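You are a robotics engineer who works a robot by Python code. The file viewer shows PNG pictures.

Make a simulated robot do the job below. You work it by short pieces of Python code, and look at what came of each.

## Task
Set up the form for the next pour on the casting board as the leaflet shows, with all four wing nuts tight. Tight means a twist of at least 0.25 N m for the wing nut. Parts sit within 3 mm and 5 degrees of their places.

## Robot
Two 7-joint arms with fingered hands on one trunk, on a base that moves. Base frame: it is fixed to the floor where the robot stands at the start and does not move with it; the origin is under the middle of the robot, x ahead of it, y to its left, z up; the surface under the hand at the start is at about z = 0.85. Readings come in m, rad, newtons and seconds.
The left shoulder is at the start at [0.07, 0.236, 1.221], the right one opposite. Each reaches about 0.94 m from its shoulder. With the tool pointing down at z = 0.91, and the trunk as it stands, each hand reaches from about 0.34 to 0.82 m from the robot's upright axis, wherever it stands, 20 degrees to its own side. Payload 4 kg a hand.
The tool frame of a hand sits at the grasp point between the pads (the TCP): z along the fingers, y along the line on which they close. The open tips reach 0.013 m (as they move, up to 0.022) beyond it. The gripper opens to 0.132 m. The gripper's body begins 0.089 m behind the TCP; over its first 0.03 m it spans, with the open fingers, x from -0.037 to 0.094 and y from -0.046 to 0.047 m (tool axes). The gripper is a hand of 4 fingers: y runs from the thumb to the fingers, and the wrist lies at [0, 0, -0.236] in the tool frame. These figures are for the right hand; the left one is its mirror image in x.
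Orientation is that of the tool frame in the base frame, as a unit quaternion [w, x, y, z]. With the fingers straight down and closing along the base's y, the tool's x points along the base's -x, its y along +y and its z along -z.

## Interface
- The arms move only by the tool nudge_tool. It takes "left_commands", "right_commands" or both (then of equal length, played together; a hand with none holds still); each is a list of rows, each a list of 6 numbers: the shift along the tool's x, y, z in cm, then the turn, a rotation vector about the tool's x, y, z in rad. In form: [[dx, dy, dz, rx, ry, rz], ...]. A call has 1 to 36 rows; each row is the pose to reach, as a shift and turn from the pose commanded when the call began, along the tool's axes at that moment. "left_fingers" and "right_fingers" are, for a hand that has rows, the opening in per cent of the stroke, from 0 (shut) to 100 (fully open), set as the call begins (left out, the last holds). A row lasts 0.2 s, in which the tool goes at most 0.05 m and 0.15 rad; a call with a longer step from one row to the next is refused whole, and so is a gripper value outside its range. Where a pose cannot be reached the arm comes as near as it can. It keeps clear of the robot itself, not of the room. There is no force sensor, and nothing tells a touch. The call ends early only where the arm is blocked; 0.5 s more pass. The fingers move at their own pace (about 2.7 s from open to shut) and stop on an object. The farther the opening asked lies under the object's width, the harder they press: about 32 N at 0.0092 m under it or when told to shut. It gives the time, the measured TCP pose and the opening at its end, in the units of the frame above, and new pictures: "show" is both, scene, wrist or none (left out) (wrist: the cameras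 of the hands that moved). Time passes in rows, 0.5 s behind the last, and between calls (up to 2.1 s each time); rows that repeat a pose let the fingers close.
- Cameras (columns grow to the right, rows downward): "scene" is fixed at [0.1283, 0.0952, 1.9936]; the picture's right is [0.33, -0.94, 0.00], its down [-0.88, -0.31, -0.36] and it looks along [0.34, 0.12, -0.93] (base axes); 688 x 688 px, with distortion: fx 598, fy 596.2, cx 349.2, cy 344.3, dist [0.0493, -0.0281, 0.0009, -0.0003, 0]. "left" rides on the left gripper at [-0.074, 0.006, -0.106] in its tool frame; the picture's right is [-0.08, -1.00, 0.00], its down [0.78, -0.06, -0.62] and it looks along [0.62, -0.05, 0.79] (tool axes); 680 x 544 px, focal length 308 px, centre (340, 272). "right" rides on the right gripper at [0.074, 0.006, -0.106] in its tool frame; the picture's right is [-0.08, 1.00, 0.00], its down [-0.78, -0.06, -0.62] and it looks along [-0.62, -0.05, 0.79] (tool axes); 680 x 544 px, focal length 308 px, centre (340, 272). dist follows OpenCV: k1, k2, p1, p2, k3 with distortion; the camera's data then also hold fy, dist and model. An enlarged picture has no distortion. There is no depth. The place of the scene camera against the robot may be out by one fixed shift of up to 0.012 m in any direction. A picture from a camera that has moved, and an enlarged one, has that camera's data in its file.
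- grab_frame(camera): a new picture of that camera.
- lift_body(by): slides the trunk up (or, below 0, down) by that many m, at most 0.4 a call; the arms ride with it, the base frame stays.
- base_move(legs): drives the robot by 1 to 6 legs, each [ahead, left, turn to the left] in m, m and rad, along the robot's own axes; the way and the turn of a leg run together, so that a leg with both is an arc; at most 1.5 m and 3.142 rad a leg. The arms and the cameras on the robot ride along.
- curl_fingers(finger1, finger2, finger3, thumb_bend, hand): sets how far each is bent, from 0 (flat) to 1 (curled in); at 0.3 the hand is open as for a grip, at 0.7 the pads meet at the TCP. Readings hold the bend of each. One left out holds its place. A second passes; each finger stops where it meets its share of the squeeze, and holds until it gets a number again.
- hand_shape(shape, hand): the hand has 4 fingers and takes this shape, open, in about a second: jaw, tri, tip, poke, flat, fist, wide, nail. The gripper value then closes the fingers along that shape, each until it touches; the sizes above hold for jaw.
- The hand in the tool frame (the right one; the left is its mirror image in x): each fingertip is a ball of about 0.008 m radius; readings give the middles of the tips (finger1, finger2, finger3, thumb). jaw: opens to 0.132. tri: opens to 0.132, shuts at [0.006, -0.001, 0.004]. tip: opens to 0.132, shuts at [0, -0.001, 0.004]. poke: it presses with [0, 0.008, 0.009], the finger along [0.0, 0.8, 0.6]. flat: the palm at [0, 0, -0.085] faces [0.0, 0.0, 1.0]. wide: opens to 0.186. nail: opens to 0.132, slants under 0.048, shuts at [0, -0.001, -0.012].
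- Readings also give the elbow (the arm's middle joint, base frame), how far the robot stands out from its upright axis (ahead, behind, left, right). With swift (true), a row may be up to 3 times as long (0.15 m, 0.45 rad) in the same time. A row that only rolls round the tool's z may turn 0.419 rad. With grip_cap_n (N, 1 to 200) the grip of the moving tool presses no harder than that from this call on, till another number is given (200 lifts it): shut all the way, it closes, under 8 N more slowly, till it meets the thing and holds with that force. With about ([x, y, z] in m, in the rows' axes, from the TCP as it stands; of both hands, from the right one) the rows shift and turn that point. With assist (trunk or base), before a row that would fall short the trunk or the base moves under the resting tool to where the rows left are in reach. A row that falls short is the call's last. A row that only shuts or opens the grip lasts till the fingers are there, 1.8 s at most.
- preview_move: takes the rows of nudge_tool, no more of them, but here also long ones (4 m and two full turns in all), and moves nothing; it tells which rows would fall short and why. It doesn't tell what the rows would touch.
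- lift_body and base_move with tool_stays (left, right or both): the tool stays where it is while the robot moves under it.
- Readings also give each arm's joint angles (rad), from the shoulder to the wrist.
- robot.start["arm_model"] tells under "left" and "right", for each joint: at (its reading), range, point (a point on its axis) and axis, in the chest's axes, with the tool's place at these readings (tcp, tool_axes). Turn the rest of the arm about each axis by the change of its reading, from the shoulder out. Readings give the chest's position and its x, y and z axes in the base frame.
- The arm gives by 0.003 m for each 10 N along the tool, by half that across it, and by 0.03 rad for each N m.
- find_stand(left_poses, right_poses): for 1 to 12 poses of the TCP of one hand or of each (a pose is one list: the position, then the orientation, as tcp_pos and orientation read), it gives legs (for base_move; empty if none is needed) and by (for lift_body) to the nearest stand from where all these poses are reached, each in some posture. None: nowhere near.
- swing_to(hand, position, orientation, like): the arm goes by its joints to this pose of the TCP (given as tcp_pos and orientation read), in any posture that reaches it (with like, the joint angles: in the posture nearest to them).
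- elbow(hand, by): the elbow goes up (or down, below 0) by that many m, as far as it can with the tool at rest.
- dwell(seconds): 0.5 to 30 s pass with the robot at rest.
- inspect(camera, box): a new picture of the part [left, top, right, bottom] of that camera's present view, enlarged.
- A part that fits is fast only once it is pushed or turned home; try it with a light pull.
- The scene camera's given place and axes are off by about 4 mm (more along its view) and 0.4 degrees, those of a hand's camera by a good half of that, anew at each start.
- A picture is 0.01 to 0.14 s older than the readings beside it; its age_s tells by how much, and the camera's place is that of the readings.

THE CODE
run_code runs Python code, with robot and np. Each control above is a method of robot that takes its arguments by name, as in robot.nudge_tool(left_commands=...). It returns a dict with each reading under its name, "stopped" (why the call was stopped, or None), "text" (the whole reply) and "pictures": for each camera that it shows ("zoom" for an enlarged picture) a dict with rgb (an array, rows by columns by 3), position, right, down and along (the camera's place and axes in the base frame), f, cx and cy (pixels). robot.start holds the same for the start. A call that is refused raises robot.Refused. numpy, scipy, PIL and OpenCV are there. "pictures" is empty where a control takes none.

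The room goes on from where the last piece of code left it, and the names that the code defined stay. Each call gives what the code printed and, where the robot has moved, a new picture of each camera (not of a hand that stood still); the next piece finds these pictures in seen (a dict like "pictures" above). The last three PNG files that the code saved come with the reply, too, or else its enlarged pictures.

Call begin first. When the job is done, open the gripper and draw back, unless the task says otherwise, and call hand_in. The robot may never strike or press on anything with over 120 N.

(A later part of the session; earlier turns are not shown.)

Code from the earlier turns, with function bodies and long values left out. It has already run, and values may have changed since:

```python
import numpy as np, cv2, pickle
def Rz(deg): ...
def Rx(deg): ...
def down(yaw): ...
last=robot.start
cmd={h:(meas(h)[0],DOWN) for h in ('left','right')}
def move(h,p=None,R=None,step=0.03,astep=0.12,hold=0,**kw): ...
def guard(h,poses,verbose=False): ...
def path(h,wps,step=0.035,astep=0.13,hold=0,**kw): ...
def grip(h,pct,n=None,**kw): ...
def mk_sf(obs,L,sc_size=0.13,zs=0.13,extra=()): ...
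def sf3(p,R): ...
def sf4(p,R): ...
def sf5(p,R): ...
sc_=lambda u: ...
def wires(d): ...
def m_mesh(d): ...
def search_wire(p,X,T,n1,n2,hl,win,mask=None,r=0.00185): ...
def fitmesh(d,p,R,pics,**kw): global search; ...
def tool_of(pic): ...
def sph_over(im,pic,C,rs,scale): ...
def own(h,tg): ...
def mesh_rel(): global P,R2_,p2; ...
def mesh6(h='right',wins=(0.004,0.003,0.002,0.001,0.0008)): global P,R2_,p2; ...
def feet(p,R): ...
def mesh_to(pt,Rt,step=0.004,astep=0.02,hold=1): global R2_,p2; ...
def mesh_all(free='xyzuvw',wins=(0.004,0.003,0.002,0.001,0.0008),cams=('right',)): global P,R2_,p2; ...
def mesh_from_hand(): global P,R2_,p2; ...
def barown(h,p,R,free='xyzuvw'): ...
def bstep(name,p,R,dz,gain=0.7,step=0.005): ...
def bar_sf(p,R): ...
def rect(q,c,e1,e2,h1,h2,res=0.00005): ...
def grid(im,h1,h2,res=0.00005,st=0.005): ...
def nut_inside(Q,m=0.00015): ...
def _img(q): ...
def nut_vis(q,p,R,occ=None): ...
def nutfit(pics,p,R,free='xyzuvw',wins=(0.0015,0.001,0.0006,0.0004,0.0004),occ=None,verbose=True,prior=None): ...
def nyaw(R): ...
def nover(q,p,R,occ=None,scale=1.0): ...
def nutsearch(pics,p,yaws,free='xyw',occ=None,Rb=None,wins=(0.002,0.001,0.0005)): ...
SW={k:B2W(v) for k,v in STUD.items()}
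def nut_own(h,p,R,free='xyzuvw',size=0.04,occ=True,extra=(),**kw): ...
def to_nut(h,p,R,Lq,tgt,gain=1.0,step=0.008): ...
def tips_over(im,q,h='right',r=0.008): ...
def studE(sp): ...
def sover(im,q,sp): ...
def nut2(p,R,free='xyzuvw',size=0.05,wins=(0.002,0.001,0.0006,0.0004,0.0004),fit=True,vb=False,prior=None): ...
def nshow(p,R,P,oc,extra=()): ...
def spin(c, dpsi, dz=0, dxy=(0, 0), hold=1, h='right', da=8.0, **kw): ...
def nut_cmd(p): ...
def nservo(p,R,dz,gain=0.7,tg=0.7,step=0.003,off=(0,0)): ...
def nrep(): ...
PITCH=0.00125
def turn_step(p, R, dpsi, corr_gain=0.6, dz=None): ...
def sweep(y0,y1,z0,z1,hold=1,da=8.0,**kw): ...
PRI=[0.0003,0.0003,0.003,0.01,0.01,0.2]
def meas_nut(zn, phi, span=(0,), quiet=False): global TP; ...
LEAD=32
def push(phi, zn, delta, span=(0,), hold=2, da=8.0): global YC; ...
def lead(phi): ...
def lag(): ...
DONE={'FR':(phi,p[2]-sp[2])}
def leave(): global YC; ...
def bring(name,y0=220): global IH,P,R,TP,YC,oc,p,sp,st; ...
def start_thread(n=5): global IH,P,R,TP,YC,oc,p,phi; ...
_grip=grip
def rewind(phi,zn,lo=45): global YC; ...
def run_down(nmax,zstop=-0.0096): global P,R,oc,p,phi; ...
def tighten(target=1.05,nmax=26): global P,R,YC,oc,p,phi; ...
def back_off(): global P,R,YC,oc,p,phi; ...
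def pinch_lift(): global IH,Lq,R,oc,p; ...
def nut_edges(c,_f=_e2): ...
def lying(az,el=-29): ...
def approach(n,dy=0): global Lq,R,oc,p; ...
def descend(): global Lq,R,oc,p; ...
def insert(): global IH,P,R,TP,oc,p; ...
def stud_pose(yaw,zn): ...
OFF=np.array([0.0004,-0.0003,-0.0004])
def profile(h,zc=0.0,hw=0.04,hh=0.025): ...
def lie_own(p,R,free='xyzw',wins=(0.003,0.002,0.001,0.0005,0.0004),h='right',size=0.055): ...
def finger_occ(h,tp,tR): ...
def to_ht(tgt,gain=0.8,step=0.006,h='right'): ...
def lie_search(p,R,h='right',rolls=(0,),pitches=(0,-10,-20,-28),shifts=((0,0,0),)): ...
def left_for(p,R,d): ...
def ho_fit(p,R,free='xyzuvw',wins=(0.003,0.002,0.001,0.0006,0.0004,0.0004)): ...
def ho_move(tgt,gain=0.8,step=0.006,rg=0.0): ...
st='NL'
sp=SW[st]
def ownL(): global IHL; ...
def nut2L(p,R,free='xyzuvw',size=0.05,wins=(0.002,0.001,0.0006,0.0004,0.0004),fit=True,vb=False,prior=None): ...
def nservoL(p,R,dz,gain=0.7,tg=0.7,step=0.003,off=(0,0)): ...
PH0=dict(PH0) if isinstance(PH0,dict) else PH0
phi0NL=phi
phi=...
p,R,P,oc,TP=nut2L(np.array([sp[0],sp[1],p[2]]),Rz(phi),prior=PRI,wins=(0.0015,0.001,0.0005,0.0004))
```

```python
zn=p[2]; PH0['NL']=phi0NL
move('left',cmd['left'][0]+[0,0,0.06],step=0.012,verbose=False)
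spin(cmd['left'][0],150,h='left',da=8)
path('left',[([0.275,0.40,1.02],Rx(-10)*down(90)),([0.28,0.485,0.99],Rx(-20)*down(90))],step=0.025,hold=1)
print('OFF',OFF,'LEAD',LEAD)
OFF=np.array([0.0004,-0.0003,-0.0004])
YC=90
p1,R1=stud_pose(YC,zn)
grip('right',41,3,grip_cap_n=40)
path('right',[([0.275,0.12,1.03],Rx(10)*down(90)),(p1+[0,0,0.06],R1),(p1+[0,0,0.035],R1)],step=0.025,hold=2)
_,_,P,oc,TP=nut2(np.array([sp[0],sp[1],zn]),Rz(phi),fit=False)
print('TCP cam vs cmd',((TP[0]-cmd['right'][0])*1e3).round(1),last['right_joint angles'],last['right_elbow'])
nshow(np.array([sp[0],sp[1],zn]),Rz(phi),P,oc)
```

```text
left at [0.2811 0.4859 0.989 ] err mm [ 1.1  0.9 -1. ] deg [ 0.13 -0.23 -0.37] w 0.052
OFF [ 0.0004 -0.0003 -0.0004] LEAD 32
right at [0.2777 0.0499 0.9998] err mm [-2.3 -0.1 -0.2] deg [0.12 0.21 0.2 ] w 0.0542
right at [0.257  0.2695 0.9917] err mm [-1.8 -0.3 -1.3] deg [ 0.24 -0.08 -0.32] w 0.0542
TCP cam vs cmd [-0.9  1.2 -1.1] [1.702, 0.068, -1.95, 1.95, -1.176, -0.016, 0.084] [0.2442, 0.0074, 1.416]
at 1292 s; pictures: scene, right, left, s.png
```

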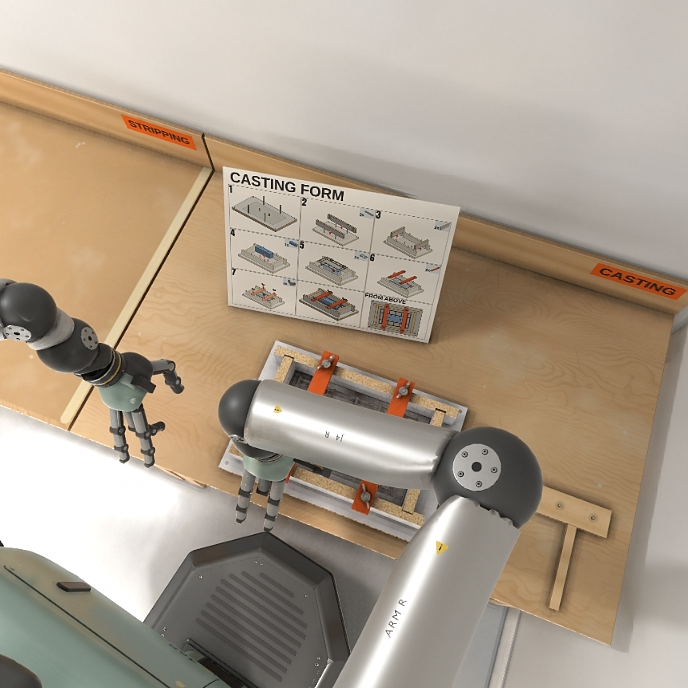

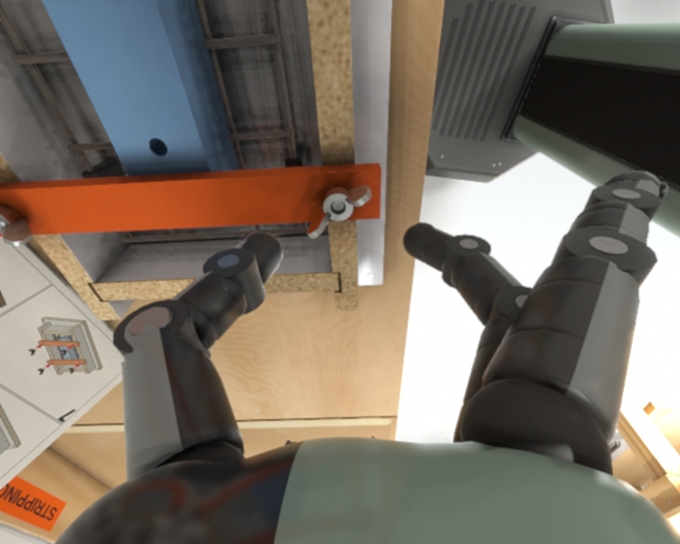

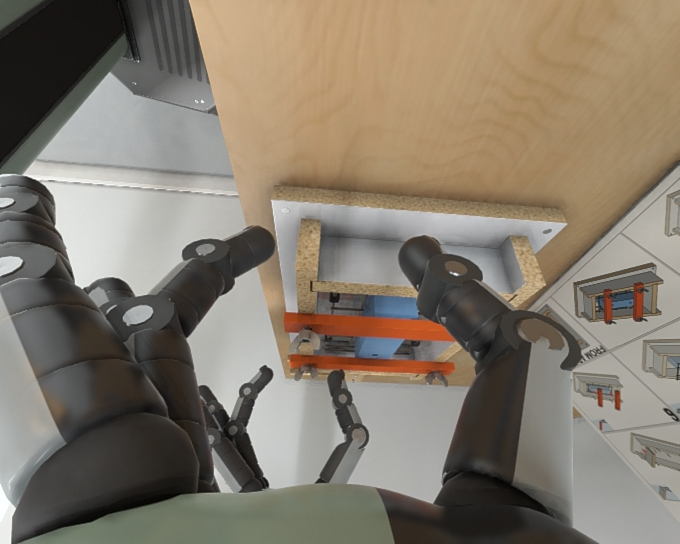

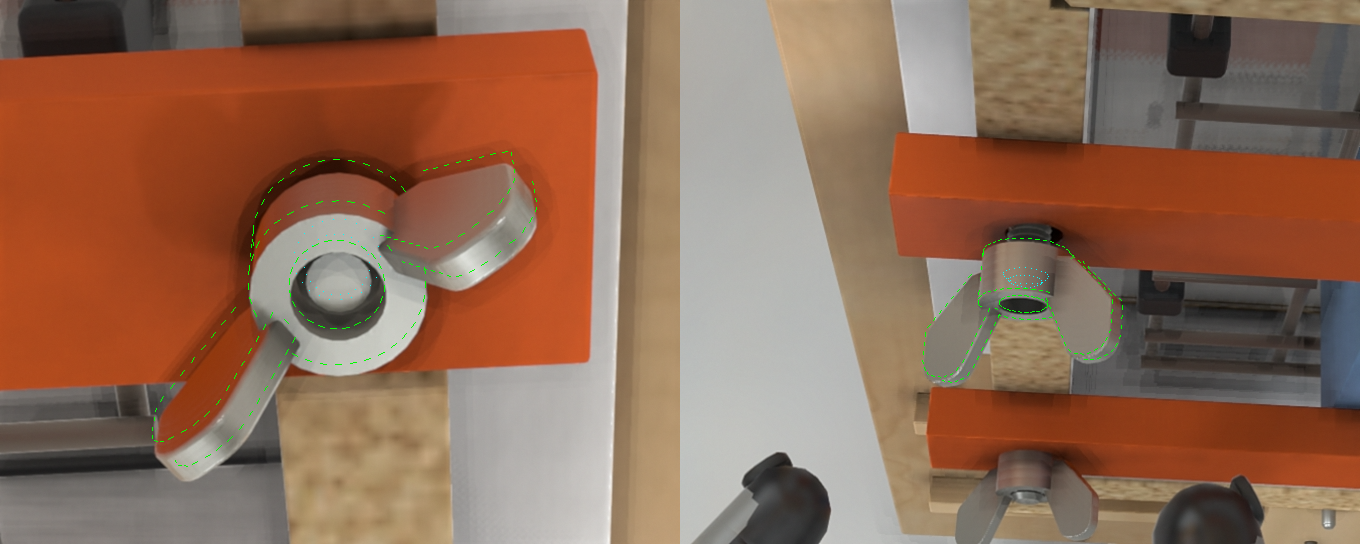

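```python
move('right',p1,R1,step=0.008,hold=2)
p,R,phi,P,oc=meas_nut(zn,phi,(-4,0,4))
print('TCP cam vs cmd',((TP[0]-cmd['right'][0])*1e3).round(1))
nshow(p,R,P,oc)
ps=[stud_pose(y,zn) for y in list(range(90,226,15))+list(range(225,-136,-15))]
try: guard('right',ps); print('guard ok')
except Exception as e: print(e)
```

```text
right at [0.2591 0.2707 0.9575] err mm [ 0.3  0.9 -0.5] deg [ 0.24 -0.08 -0.32] w 0.0542
nut z -5.45 phi 34.0 score 159 xy [-0.1 -0.3] | hand yaw cmd 90.0 lag cam -0.22 read -0.32 | lead 145.8 | TCP [-0.1  1.2 15.6] | tips [-0.1 34.7  4.8] [  0.  -35.7   3.4] w 54.2
TCP cam vs cmd [0.8 0.9 0.2]
guard: unreachable 0.256 q [ 1.2333  0.1158 -1.556   1.832  -1.4661 -0.3943  3.002 ]
at 1293 s; pictures: scene, right, s.png
```

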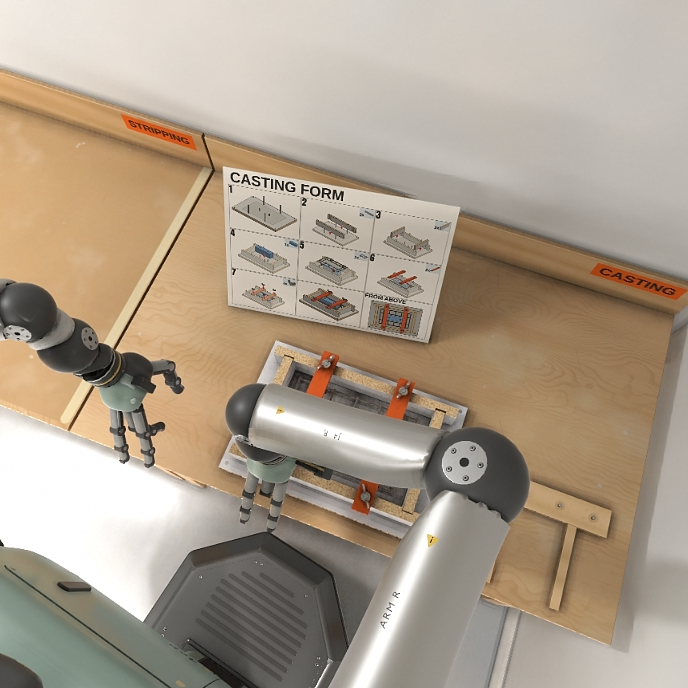

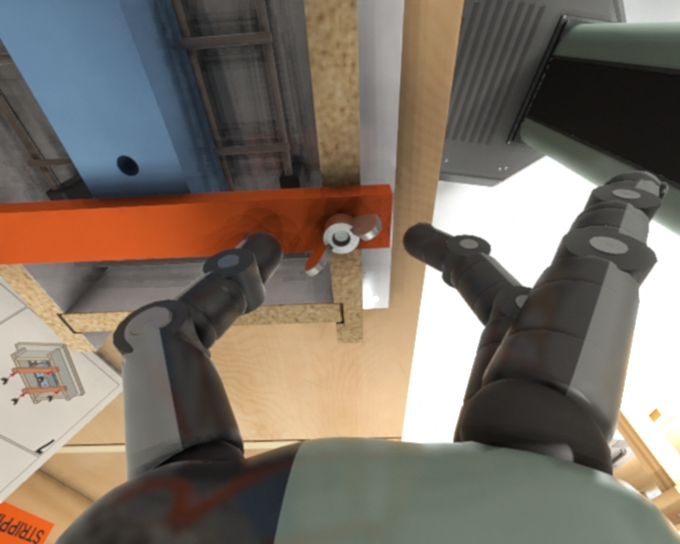

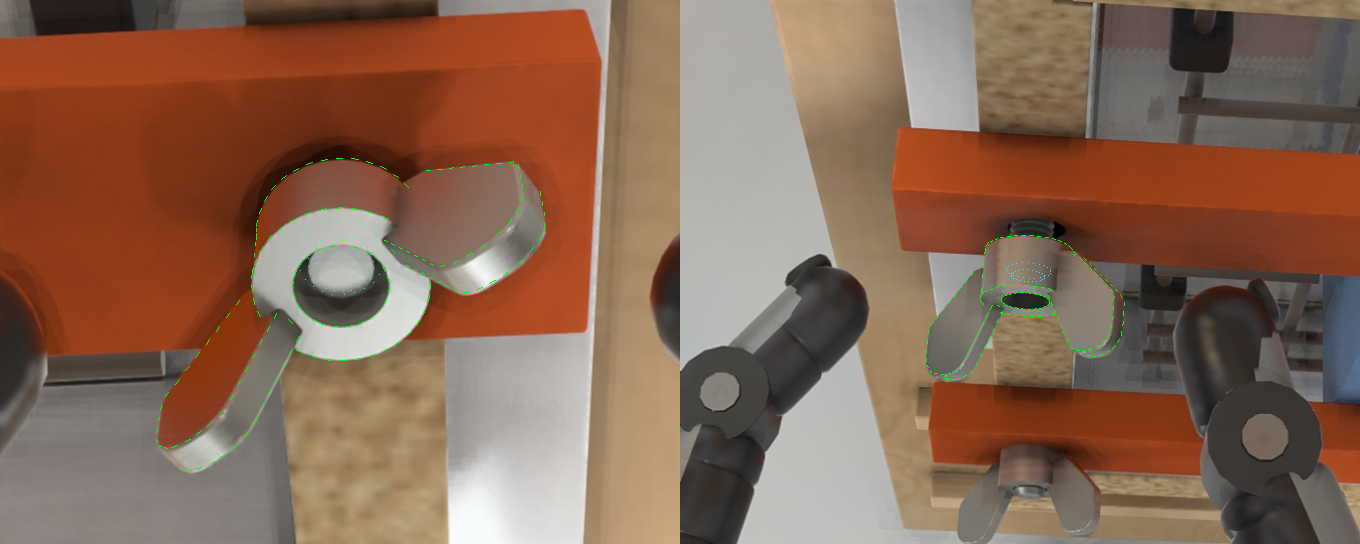

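```python
for lo in (-45,-60,-70,-80,-92):
    ps=[stud_pose(y,zn) for y in np.linspace(90,lo,16)]
    try: guard('right',ps); print(lo,'ok')
    except Exception as e: print(lo,e)
for hi in (200,225,240):
    ps=[stud_pose(y,zn) for y in np.linspace(90,hi,16)]
    try: guard('right',ps); print(hi,'ok')
    except Exception as e: print(hi,e)
print([l for l in last['text'].split('\n') if 'allow' in l])
OFF=np.array([0.0006,0.0002,-0.0002])
zn=p[2]; rewind(phi,zn); print('YC',YC)
delta=(phi-20)%180
if delta<40: delta+=180
print('delta',delta,'end yaw',YC-((YC+90-phi)%180-LEAD)-delta)
p,R,phi,P,oc=meas_nut(zn,phi,(0,))
nshow(p,R,P,oc)
```

```text
-45 ok
-60 ok
-70 ok
-80 ok
-92 guard: unreachable 0.038 q [ 1.4449  0.1048 -1.7872  1.8329 -1.3808 -0.1802  3.002 ]
200 ok
225 ok
240 ok
["right joints allow a turn about the tool's z of: [2.967, -3.316]"]
YC 193.96523241735468
delta 193.96523241735468 end yaw -38.0
nut z -5.36 phi 34.0 score 103 xy [0.3 0.2] | hand yaw cmd -166.0 lag cam -0.07 read -0.07 | lead 69.9 | TCP [-0.8  1.  16. ] | tips [-0.8 18.2  5.7] [ -0.9 -18.7   3.5] w 19.9
at 1299 s; pictures: scene, right, s.png
```

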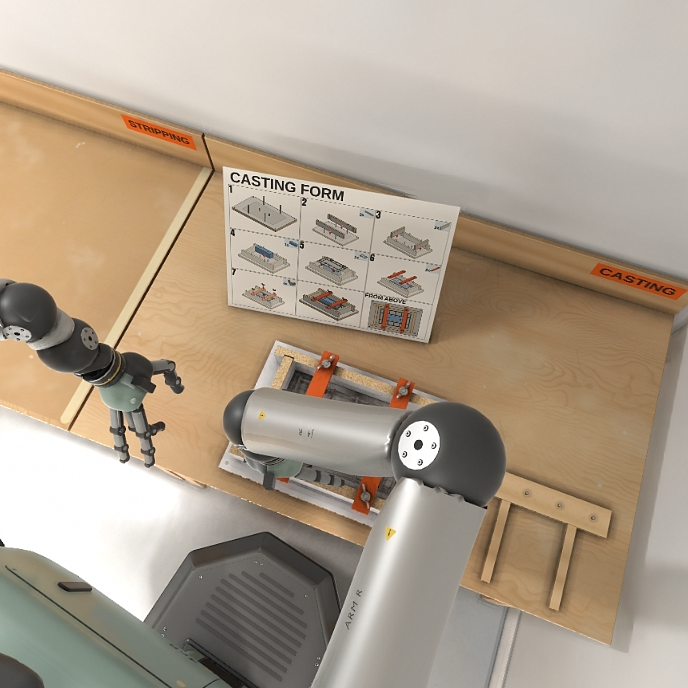

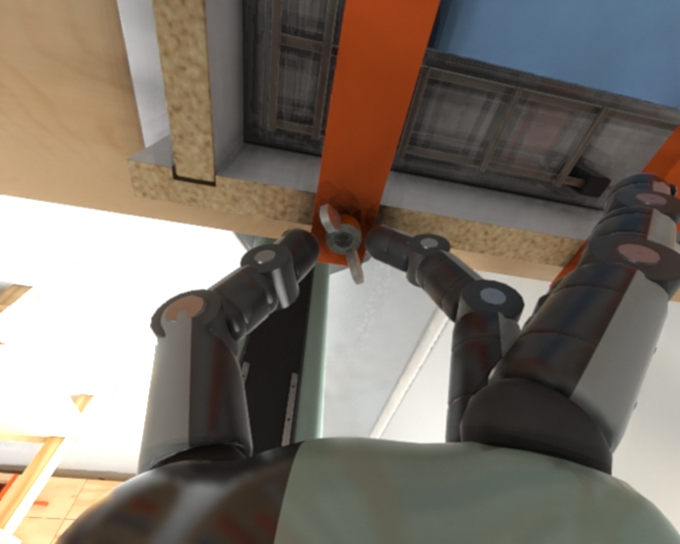

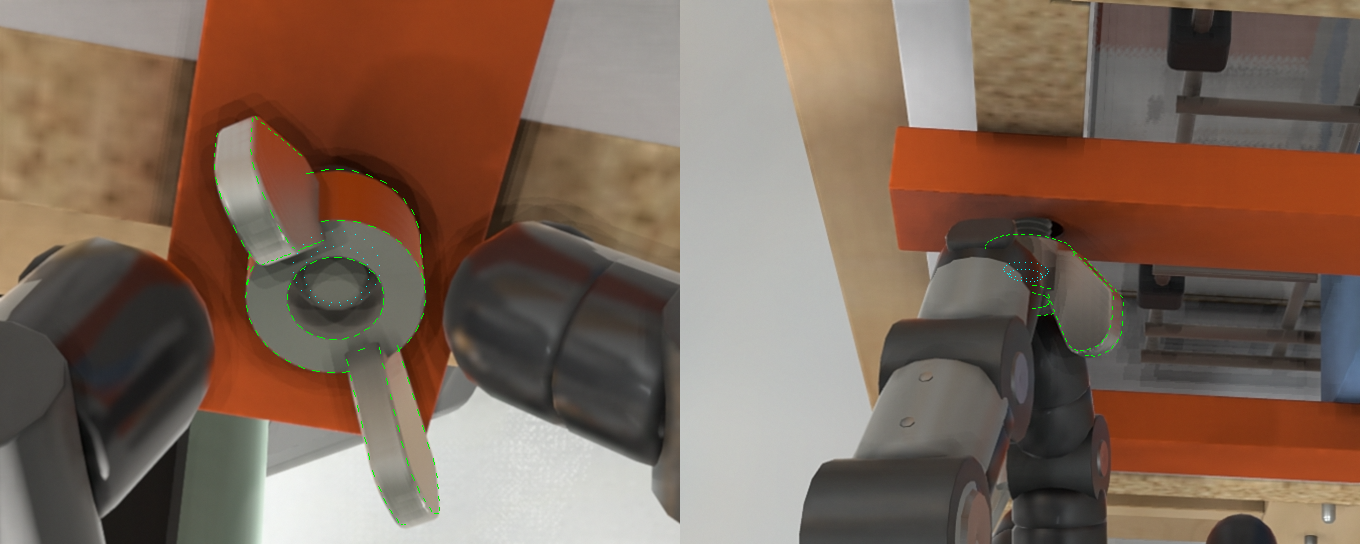

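```python
p,R,phi,P,oc=push(phi,zn,delta,(0,10))
run_down(1,zstop=-0.0093)
nshow(p,R,P,oc)
```

```text
nut z -5.88 phi -162.2 score 96 xy [-0.5  0.3] | hand yaw cmd -38.0 lag cam 0.09 read 0.18 | lead 34.3 | TCP [-0.1  0.6 13.8] | tips [-0.2 13.9  3.5] [ -0.7 -19.    3.2] w 20.3
nut z -6.32 phi -343.9 score 104 xy [-0.6  0.9] | hand yaw cmd -40.2 lag cam -0.11 read -0.14 | lead 33.6 | TCP [-0.2  0.3 13.5] | tips [-0.1 18.1  5.7] [ -0.3 -19.2   3.2] w 18.4
at 1323 s; pictures: scene, right, s.png
```

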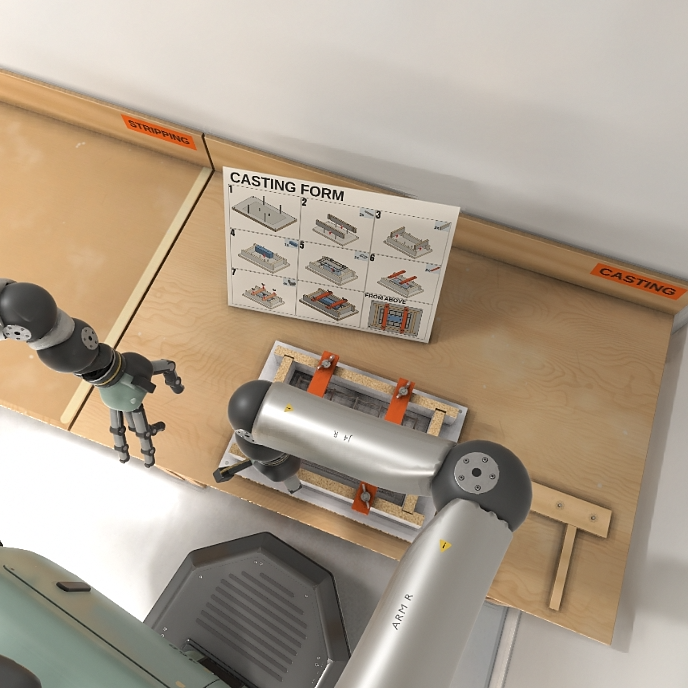

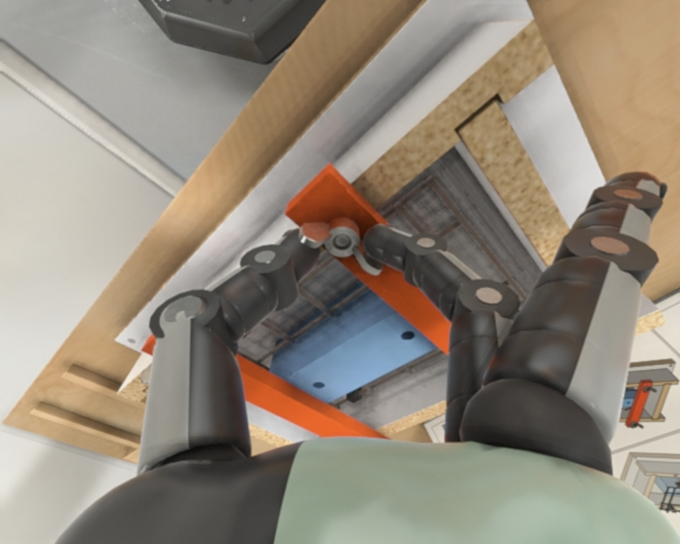

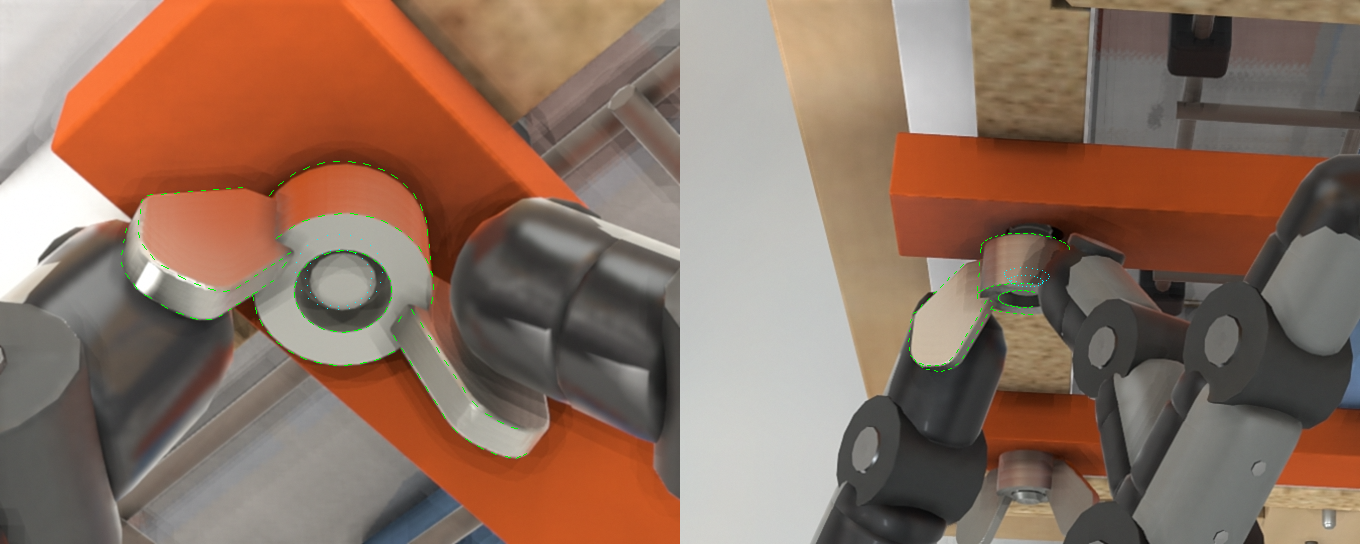

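```python
run_down(5,zstop=-0.0093)
nshow(p,R,P,oc)
```

```text
nut z -7.09 phi -524.1 score 106 xy [-0.6  0.8] | hand yaw cmd -41.9 lag cam 0.21 read 0.05 | lead 32.4 | TCP [ 0.1  0.2 13. ] | tips [ 0.4 17.6  5.7] [  0.  -19.4   2.3] w 21.6
nut z -7.80 phi -703.5 score 109 xy [-0.5  0.4] | hand yaw cmd -42.1 lag cam -0.05 read -0.13 | lead 31.3 | TCP [-0.7 -0.4 12.8] | tips [ 0.4 18.6  6.3] [  0.  -20.1   3.1] w 19.8
nut z -8.13 phi -882.5 score 96 xy [-0.6  1.1] | hand yaw cmd -41.5 lag cam 0.29 read 0.35 | lead 31.3 | TCP [-0.3  0.  12. ] | tips [ 0.1 17.6  6.6] [  0.4 -19.8   3.9] w 16.9
nut z -8.93 phi -1062.2 score 103 xy [-0.6  0.6] | hand yaw cmd -40.5 lag cam 0.29 read 0.35 | lead 32.0 | TCP [-0.5 -0.2 11.8] | tips [-0.1 17.9  5.3] [ -0.7 -19.3   4.5] w 20.7
nut z -9.65 phi -1241.9 score 108 xy [-0.6  0.4] | hand yaw cmd -40.2 lag cam 0.21 read 0.12 | lead 31.9 | TCP [ 0.8  0.2 10.8] | tips [ 0.1 18.4  5. ] [ -0.1 -20.6   3.1] w 21.6
at 1406 s; pictures: scene, s.png
```

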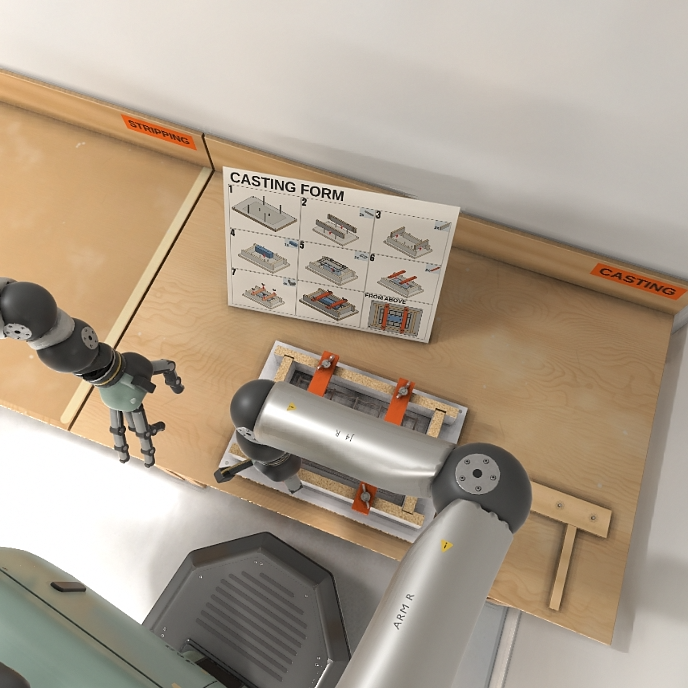

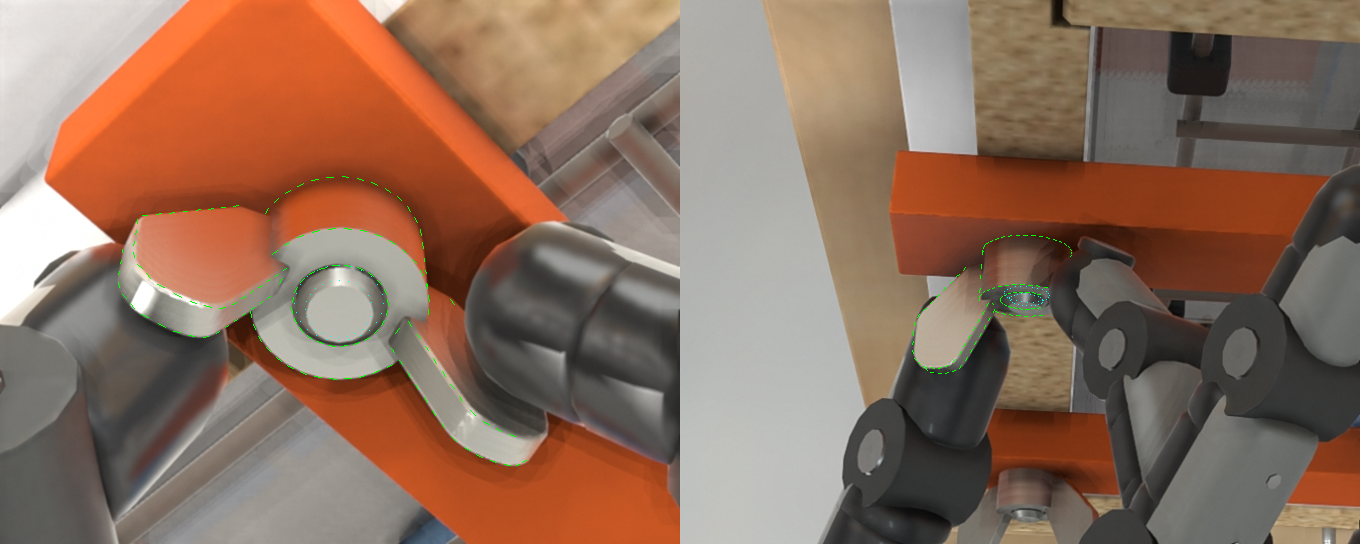

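```python
def tighten(target=1.05,nmax=26,ylim=-92):
    global p,R,phi,P,oc,YC
    zn=min(p[2],sp[2]-0.0100); rewind(phi,zn,lo=60)
    p,R,phi,P,oc=push(phi,zn,10,(0,8))
    lags=[lag()]
    for k in range(nmax):
        if (len(lags)>1 and np.mean(lags[-2:])>target) or lags[-1]>target+0.3: return True
        if lead(phi)<15 or lead(phi)>60: print('fingers giving'); return False
        stp=20 if max(lags[-2:])<0.45 else 10
        if YC-stp<ylim:
            rewind(phi,zn,lo=60); p,R,phi,P,oc=push(phi,zn,4,(0,6)); lags.append(lag()); continue
        y1=YC-stp; sweep(YC,y1,zn,zn,hold=2,da=5); YC=y1
        p,R,phi,P,oc=meas_nut(zn,phi-stp+1,(-2,5)); lags.append(lag())
    return False
print(tighten(1.05,32,ylim=-74))
nshow(p,R,P,oc)
```

```text
nut z -9.74 phi -1250.1 score 127 xy [-0.1  0.2] | hand yaw cmd 130.1 lag cam 0.14 read 0.15 | lead 30.3 | TCP [-1.   1.  10.9] | tips [-0.1 17.4  6. ] [ -0.1 -19.7   3.8] w 19.6
nut z -9.84 phi -1270.5 score 143 xy [ 0.  -0.2] | hand yaw cmd 110.1 lag cam 0.06 read 0.05 | lead 30.6 | TCP [-0.9  0.5 11. ] | tips [ 0.3 18.   4.8] [ -0.1 -19.7   3.8] w 19.7
nut z -9.99 phi -1289.1 score 144 xy [-0.1 -0.2] | hand yaw cmd 90.1 lag cam 0.12 read 0.11 | lead 29.3 | TCP [-0.9  1.  10.7] | tips [ 0.3 18.   4.8] [  0.6 -19.5   3. ] w 20.3
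nut z -10.15 phi -1307.1 score 135 xy [-0.2 -0.5] | hand yaw cmd 70.1 lag cam 0.20 read 0.15 | lead 27.4 | TCP [-0.7  1.  10.2] | tips [ 0.3 18.   4.8] [ -0.3 -19.5   3.7] w 19.8
nut z -9.84 phi -1325.7 score 100 xy [-0.5  0.4] | hand yaw cmd 50.1 lag cam 0.37 read 0.41 | lead 26.2 | TCP [-0.2  1.7 10.8] | tips [ 0.3 18.   4.8] [ -0.3 -19.5   3.7] w 21.5
nut z -10.18 phi -1345.7 score 110 xy [-0.4  0.3] | hand yaw cmd 30.1 lag cam 0.48 read 0.58 | lead 26.3 | TCP [ 0.   1.4 10.6] | tips [ 0.3 18.   4.8] [ -0.3 -19.5   3.7] w 19.9
nut z -10.49 phi -1355.3 score 92 xy [-0.1  0.2] | hand yaw cmd 20.1 lag cam 0.29 read 0.23 | lead 25.7 | TCP [ 0.9  1.  10.3] | tips [ 0.5 18.2  4.9] [ -0.3 -19.5   3.7] w 19.5
nut z -10.40 phi -1364.5 score 80 xy [-0.2  0.5] | hand yaw cmd 10.1 lag cam 0.75 read 0.73 | lead 25.3 | TCP [ 0.5  0.7 10.8] | tips [ 0.5 18.2  4.9] [ -0.1 -19.3   4. ] w 20.6
nut z -11.15 phi -1374.1 score 82 xy [0.2 0.6] | hand yaw cmd 0.1 lag cam 0.83 read 0.86 | lead 25.0 | TCP [ 0.9  1.  10.2] | tips [ 0.2 18.4  6. ] [  0.8 -20.1   3.9] w 19.2
nut z -11.31 phi -1384.0 score 77 xy [0.3 0.7] | hand yaw cmd -9.9 lag cam 0.64 read 0.65 | lead 24.7 | TCP [1.  0.9 9.9] | tips [-0.3 18.3  5.4] [  0.8 -20.1   3.9] w 21.3
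nut z -10.25 phi -1391.4 score 82 xy [-0.3 -0.2] | hand yaw cmd -19.9 lag cam 1.17 read 1.06 | lead 22.6 | TCP [ 0.5 -0.3 10.9] | tips [-0.2 18.6  4.3] [ -0.9 -19.7   2.8] w 20.9
nut z -10.03 phi -1402.8 score 97 xy [-0.3  0.3] | hand yaw cmd -29.9 lag cam 1.11 read 0.98 | lead 24.0 | TCP [ 0.8 -0.2 11. ] | tips [-0.2 18.6  4.3] [  0.  -20.9   3.5] w 19.6
True
at 1434 s; pictures: scene, right, s.png
```

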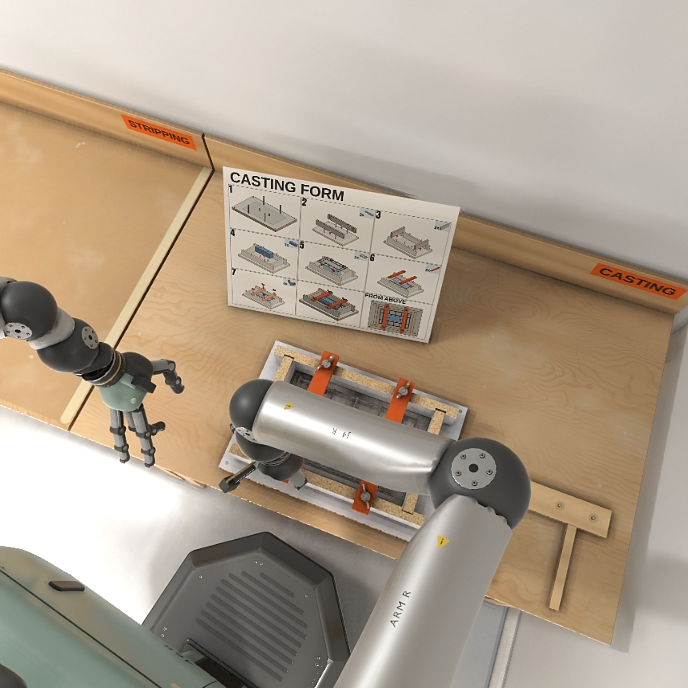

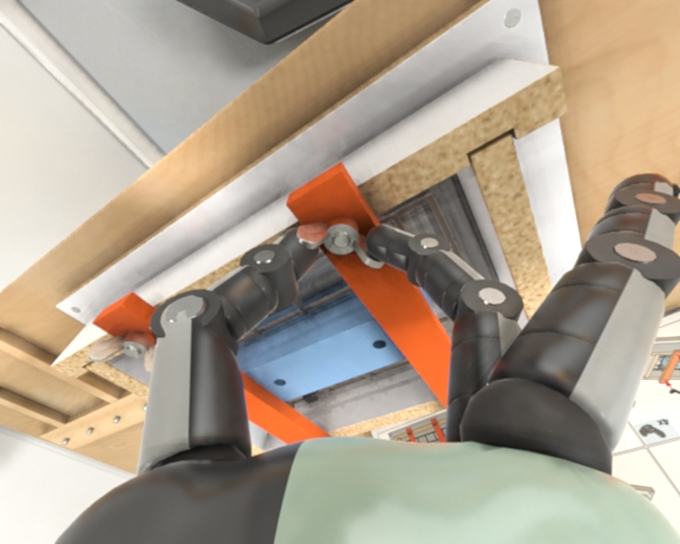

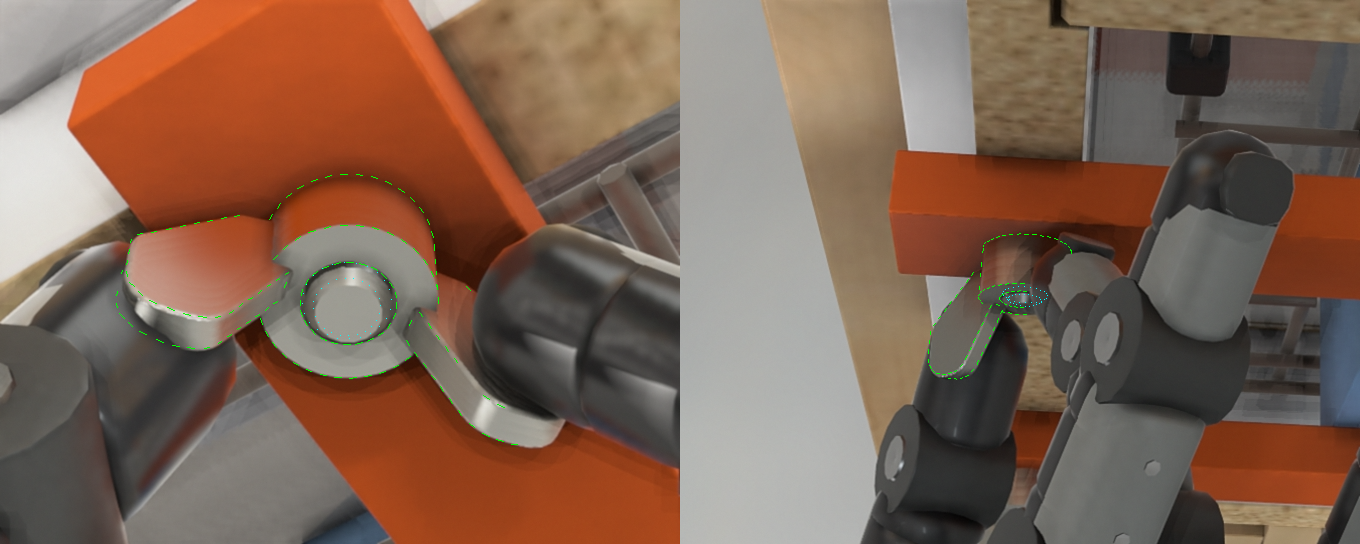

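```python
zn=sp[2]-0.0102
for k in range(2):
    y1=YC-8; sweep(YC,y1,zn,zn,hold=2,da=4); YC=y1
    p,R,phi,P,oc=meas_nut(zn,phi-7,(-2,5))
    if lag()>1.4: break
print('total turn',round(phi0NL-phi))
back_off()
nshow(p,R,P,oc); print(DONE)
```

```text
nut z -9.64 phi -1410.6 score 91 xy [-0.6  0.9] | hand yaw cmd -37.9 lag cam 1.05 read 1.11 | lead 23.7 | TCP [ 1.  0. 10.] | tips [-0.5 18.9  5.1] [ -0.3 -19.9   3.2] w 21.7
nut z -9.98 phi -1417.9 score 102 xy [-0.5  0.6] | hand yaw cmd -45.9 lag cam 1.55 read 1.43 | lead 23.5 | TCP [ 0.4 -0.8 10.4] | tips [ 0.2 19.3  4.7] [  0.4 -19.5   4.2] w 18.9
total turn 1598
nut z -9.76 phi -1417.5 score 98 xy [-0.7  0.7] | hand yaw cmd -18.9 lag cam 0.04 read 0.06 | lead 48.6 | TCP [-0.2  0.4 10.4] | tips [-0.1 17.9  5.2] [  0.4 -19.3   2.2] w 20.2
nut moved by 0.4
{'FR': (-1279.4437343645775, np.float64(-0.010726489792844407)), 'FL': (-1468.7082130681983, np.float64(-0.010338154924724785)), 'NR': (-1767.842572453201, np.float64(-0.010417404653050077)), 'NL': (-1417.4930309058752, np.float64(-0.009763586621536313))}
at 1439 s; pictures: scene, right, s.png
```

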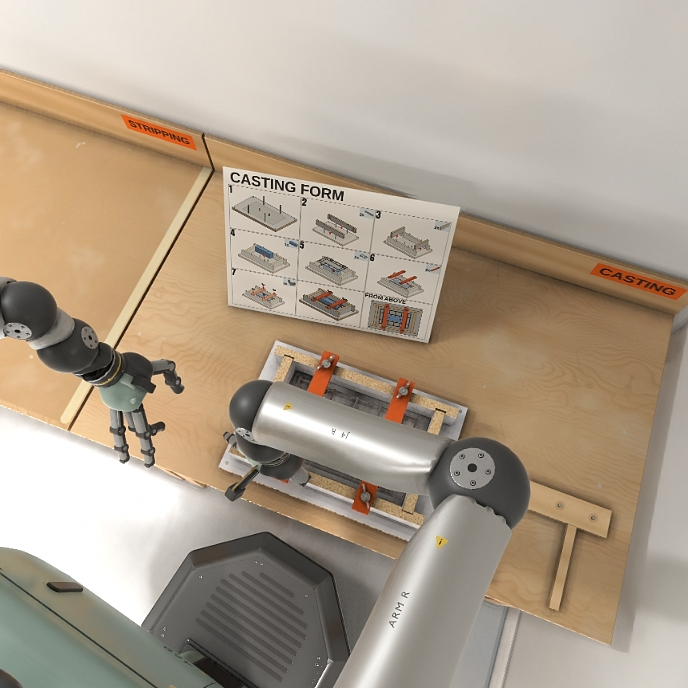

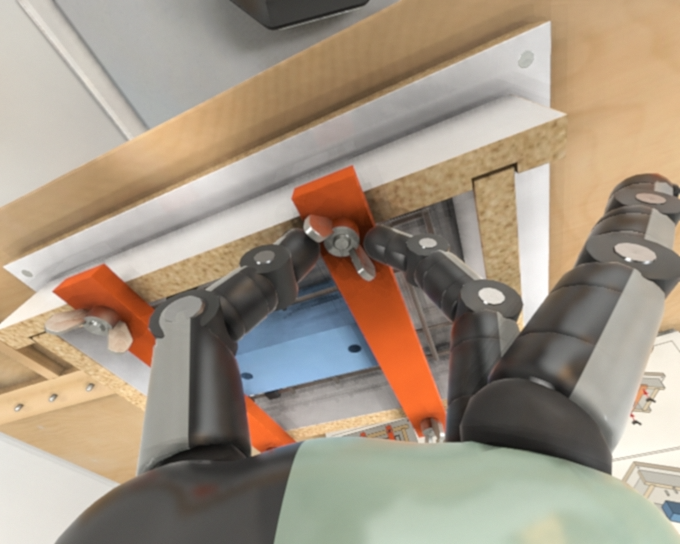

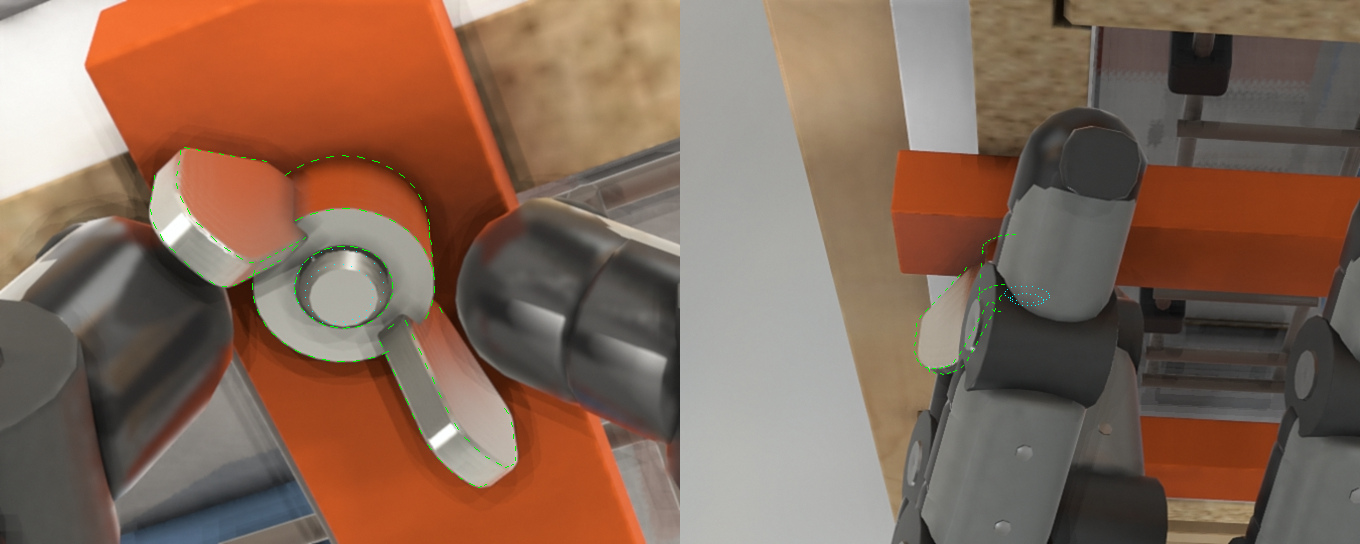

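```python
leave()
move('left',[0.40,0.485,0.99],step=0.025,verbose=False)
def recheck(name):
    global st,sp,p,R,phi,P,oc,YC
    st=name; sp=SW[st]; phi=DONE[st][0]; zn=sp[2]-0.0102
    ys=(phi-20-30)%180+30
    p1,R1=stud_pose(ys,zn)
    grip('right',41,2,grip_cap_n=40,verbose=False)
    move('right',[p1[0],p1[1],p1[2]+0.06],down(YC),step=0.025,verbose=False)
    spin(cmd['right'][0],ys-YC); YC=ys
    move('right',p1+[0,0,0.02],R1,step=0.012,hold=1,verbose=False)
    move('right',p1,R1,step=0.007,hold=2)
    p,R,phi,P,oc=meas_nut(zn,phi,(-3,0,3)); return zn
zn=recheck('FL'); print(DONE['FL'])
nshow(p,R,P,oc)
```

```text
right at [0.2582 0.2683 0.953 ] err mm [-1.  -1.5 -0.6] deg [-0.11  0.02  0.06] w 0.0502
right at [0.4559 0.264  0.9539] err mm [-1.8 -1.2  0.5] deg [-0.05 -0.1   0.19] w 0.0535
nut z -10.38 phi -1468.6 score 116 xy [0.5 0.2] | hand yaw cmd 131.3 lag cam 0.21 read 0.19 | lead 70.1 | TCP [-1.4 -0.1 10.9] | tips [ 0.4 35.6  5.3] [ -0.3 -36.6   2.9] w 53.5
(-1468.7082130681983, np.float64(-0.010338154924724785))
at 1454 s; pictures: scene, right, left, s.png
```

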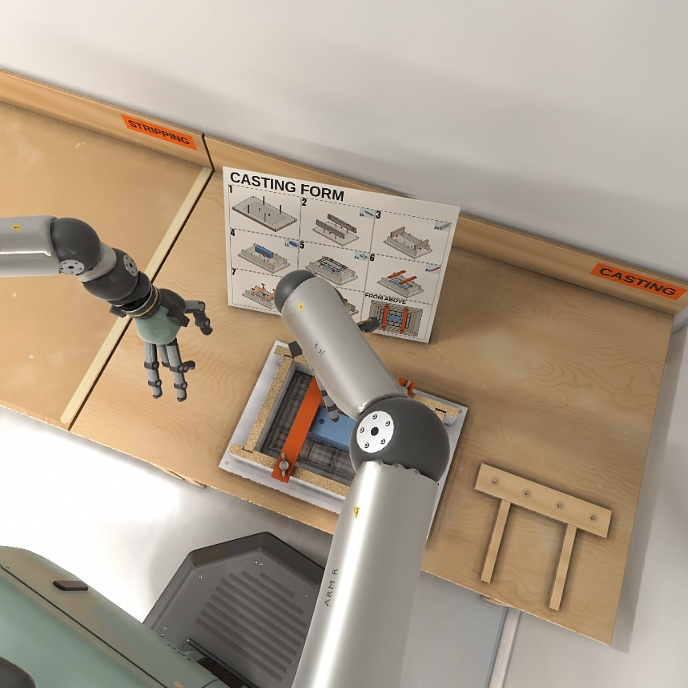

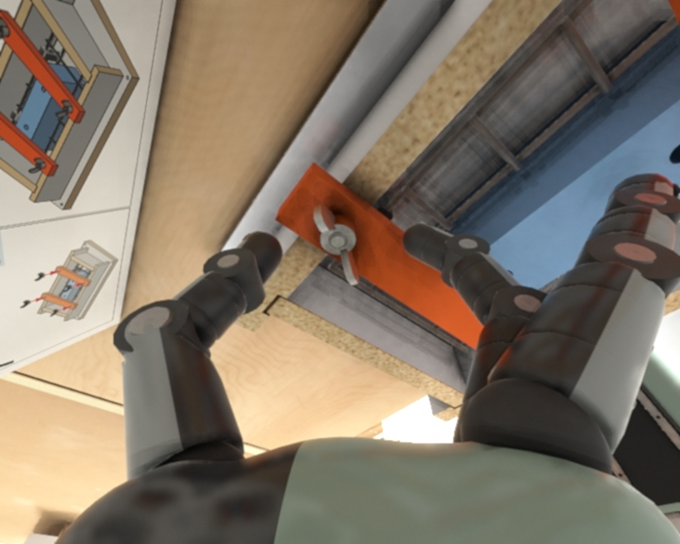

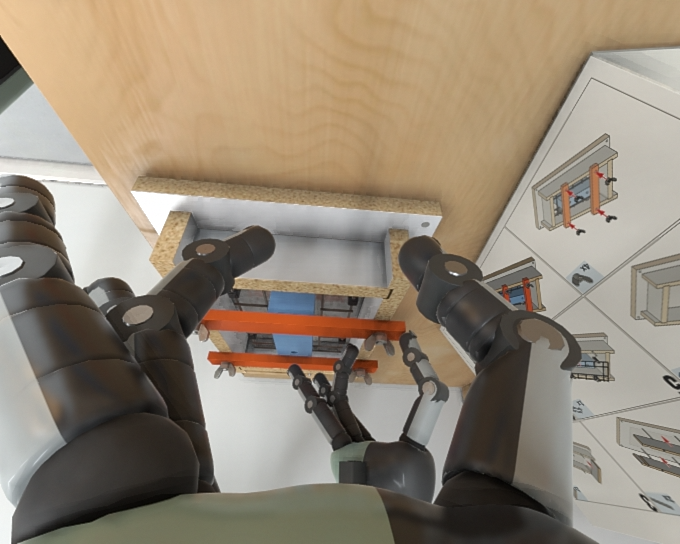

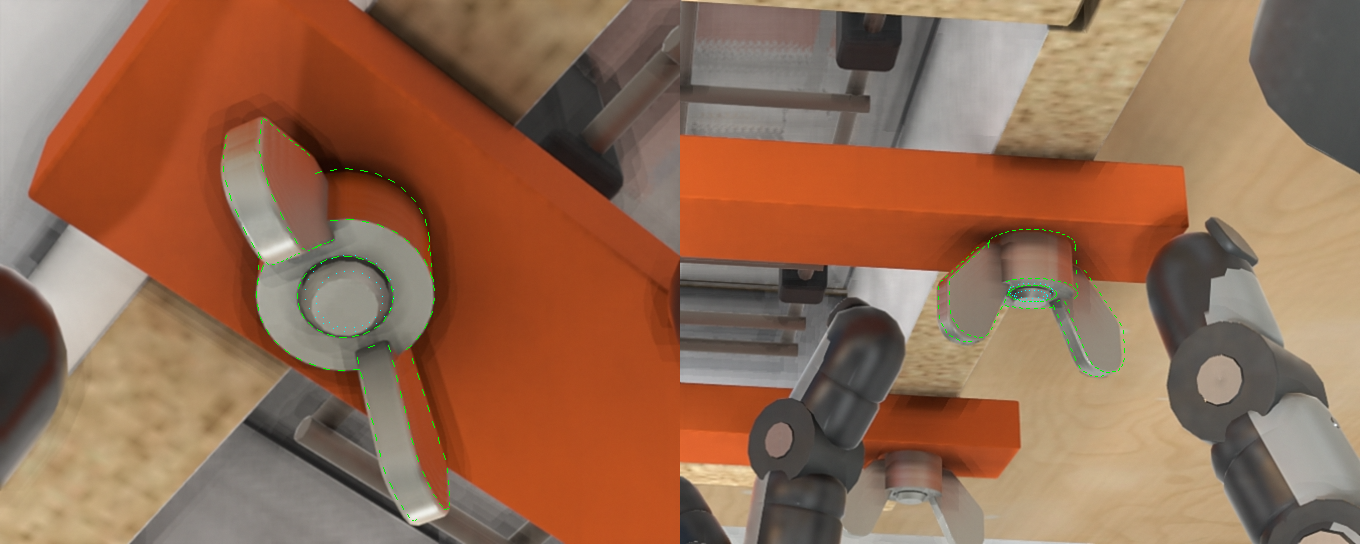

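```python
def probe(target=0.95):
    global p,R,phi,P,oc,YC,OFF
    ph0=phi
    _grip('right',15,3,verbose=False)
    y1=YC-(lead(phi)-33); sweep(YC,y1,zn,zn,hold=2,da=6); YC=y1
    p,R,phi,P,oc=meas_nut(zn,phi,(-2,0,2)); l0=lag()
    for k in range(8):
        y1=YC-2.5; sweep(YC,y1,zn,zn,hold=2,da=3); YC=y1
        p,R,phi,P,oc=meas_nut(zn,phi,(-2,0,2))
        if lag()>target: break
    print('nut gave',round(ph0-phi,1),'deg at lag',round(lag(),2))
OFF=np.array([-0.0005,0.0002,0.0])
probe()
nshow(p,R,P,oc)
```

```text
nut z -10.59 phi -1467.7 score 126 xy [0.3 0.2] | hand yaw cmd 94.2 lag cam -0.15 read -0.04 | lead 31.7 | TCP [ 0.7  0.8 10.5] | tips [ 0.7 18.5  5. ] [  0.3 -19.4   3.2] w 21.0
nut z -10.49 phi -1467.8 score 122 xy [0.3 0.1] | hand yaw cmd 91.7 lag cam -0.17 read -0.06 | lead 29.3 | TCP [ 1.1  1.  10.6] | tips [ 0.  18.9  4.6] [  0.5 -18.5   4.1] w 20.6
nut z -10.32 phi -1468.5 score 116 xy [0.4 0.2] | hand yaw cmd 89.2 lag cam 0.11 read 0.01 | lead 27.8 | TCP [ 0.5  1.  10.7] | tips [ 1.1 18.2  5.5] [  0.1 -20.2   4.1] w 19.4
nut z -10.47 phi -1468.8 score 111 xy [ 0.4 -0.1] | hand yaw cmd 86.7 lag cam 0.37 read 0.41 | lead 25.8 | TCP [ 0.7  0.8 10.3] | tips [ 0.2 19.1  4.8] [  0.1 -20.2   4.1] w 20.4
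nut z -10.46 phi -1469.3 score 115 xy [ 0.3 -0.1] | hand yaw cmd 84.2 lag cam 0.75 read 0.72 | lead 24.3 | TCP [ 0.3  0.7 10.6] | tips [ 0.2 19.1  4.8] [ -0.6 -21.3   3.3] w 20.8
nut z -10.46 phi -1469.8 score 115 xy [ 0.4 -0.2] | hand yaw cmd 81.7 lag cam 1.20 read 1.19 | lead 22.7 | TCP [ 0.5  0.6 10.7] | tips [-0.8 18.6  5.8] [ -0.6 -21.3   3.3] w 19.6
nut gave 1.2 deg at lag 1.2
at 1462 s; pictures: scene, right, s.png
```

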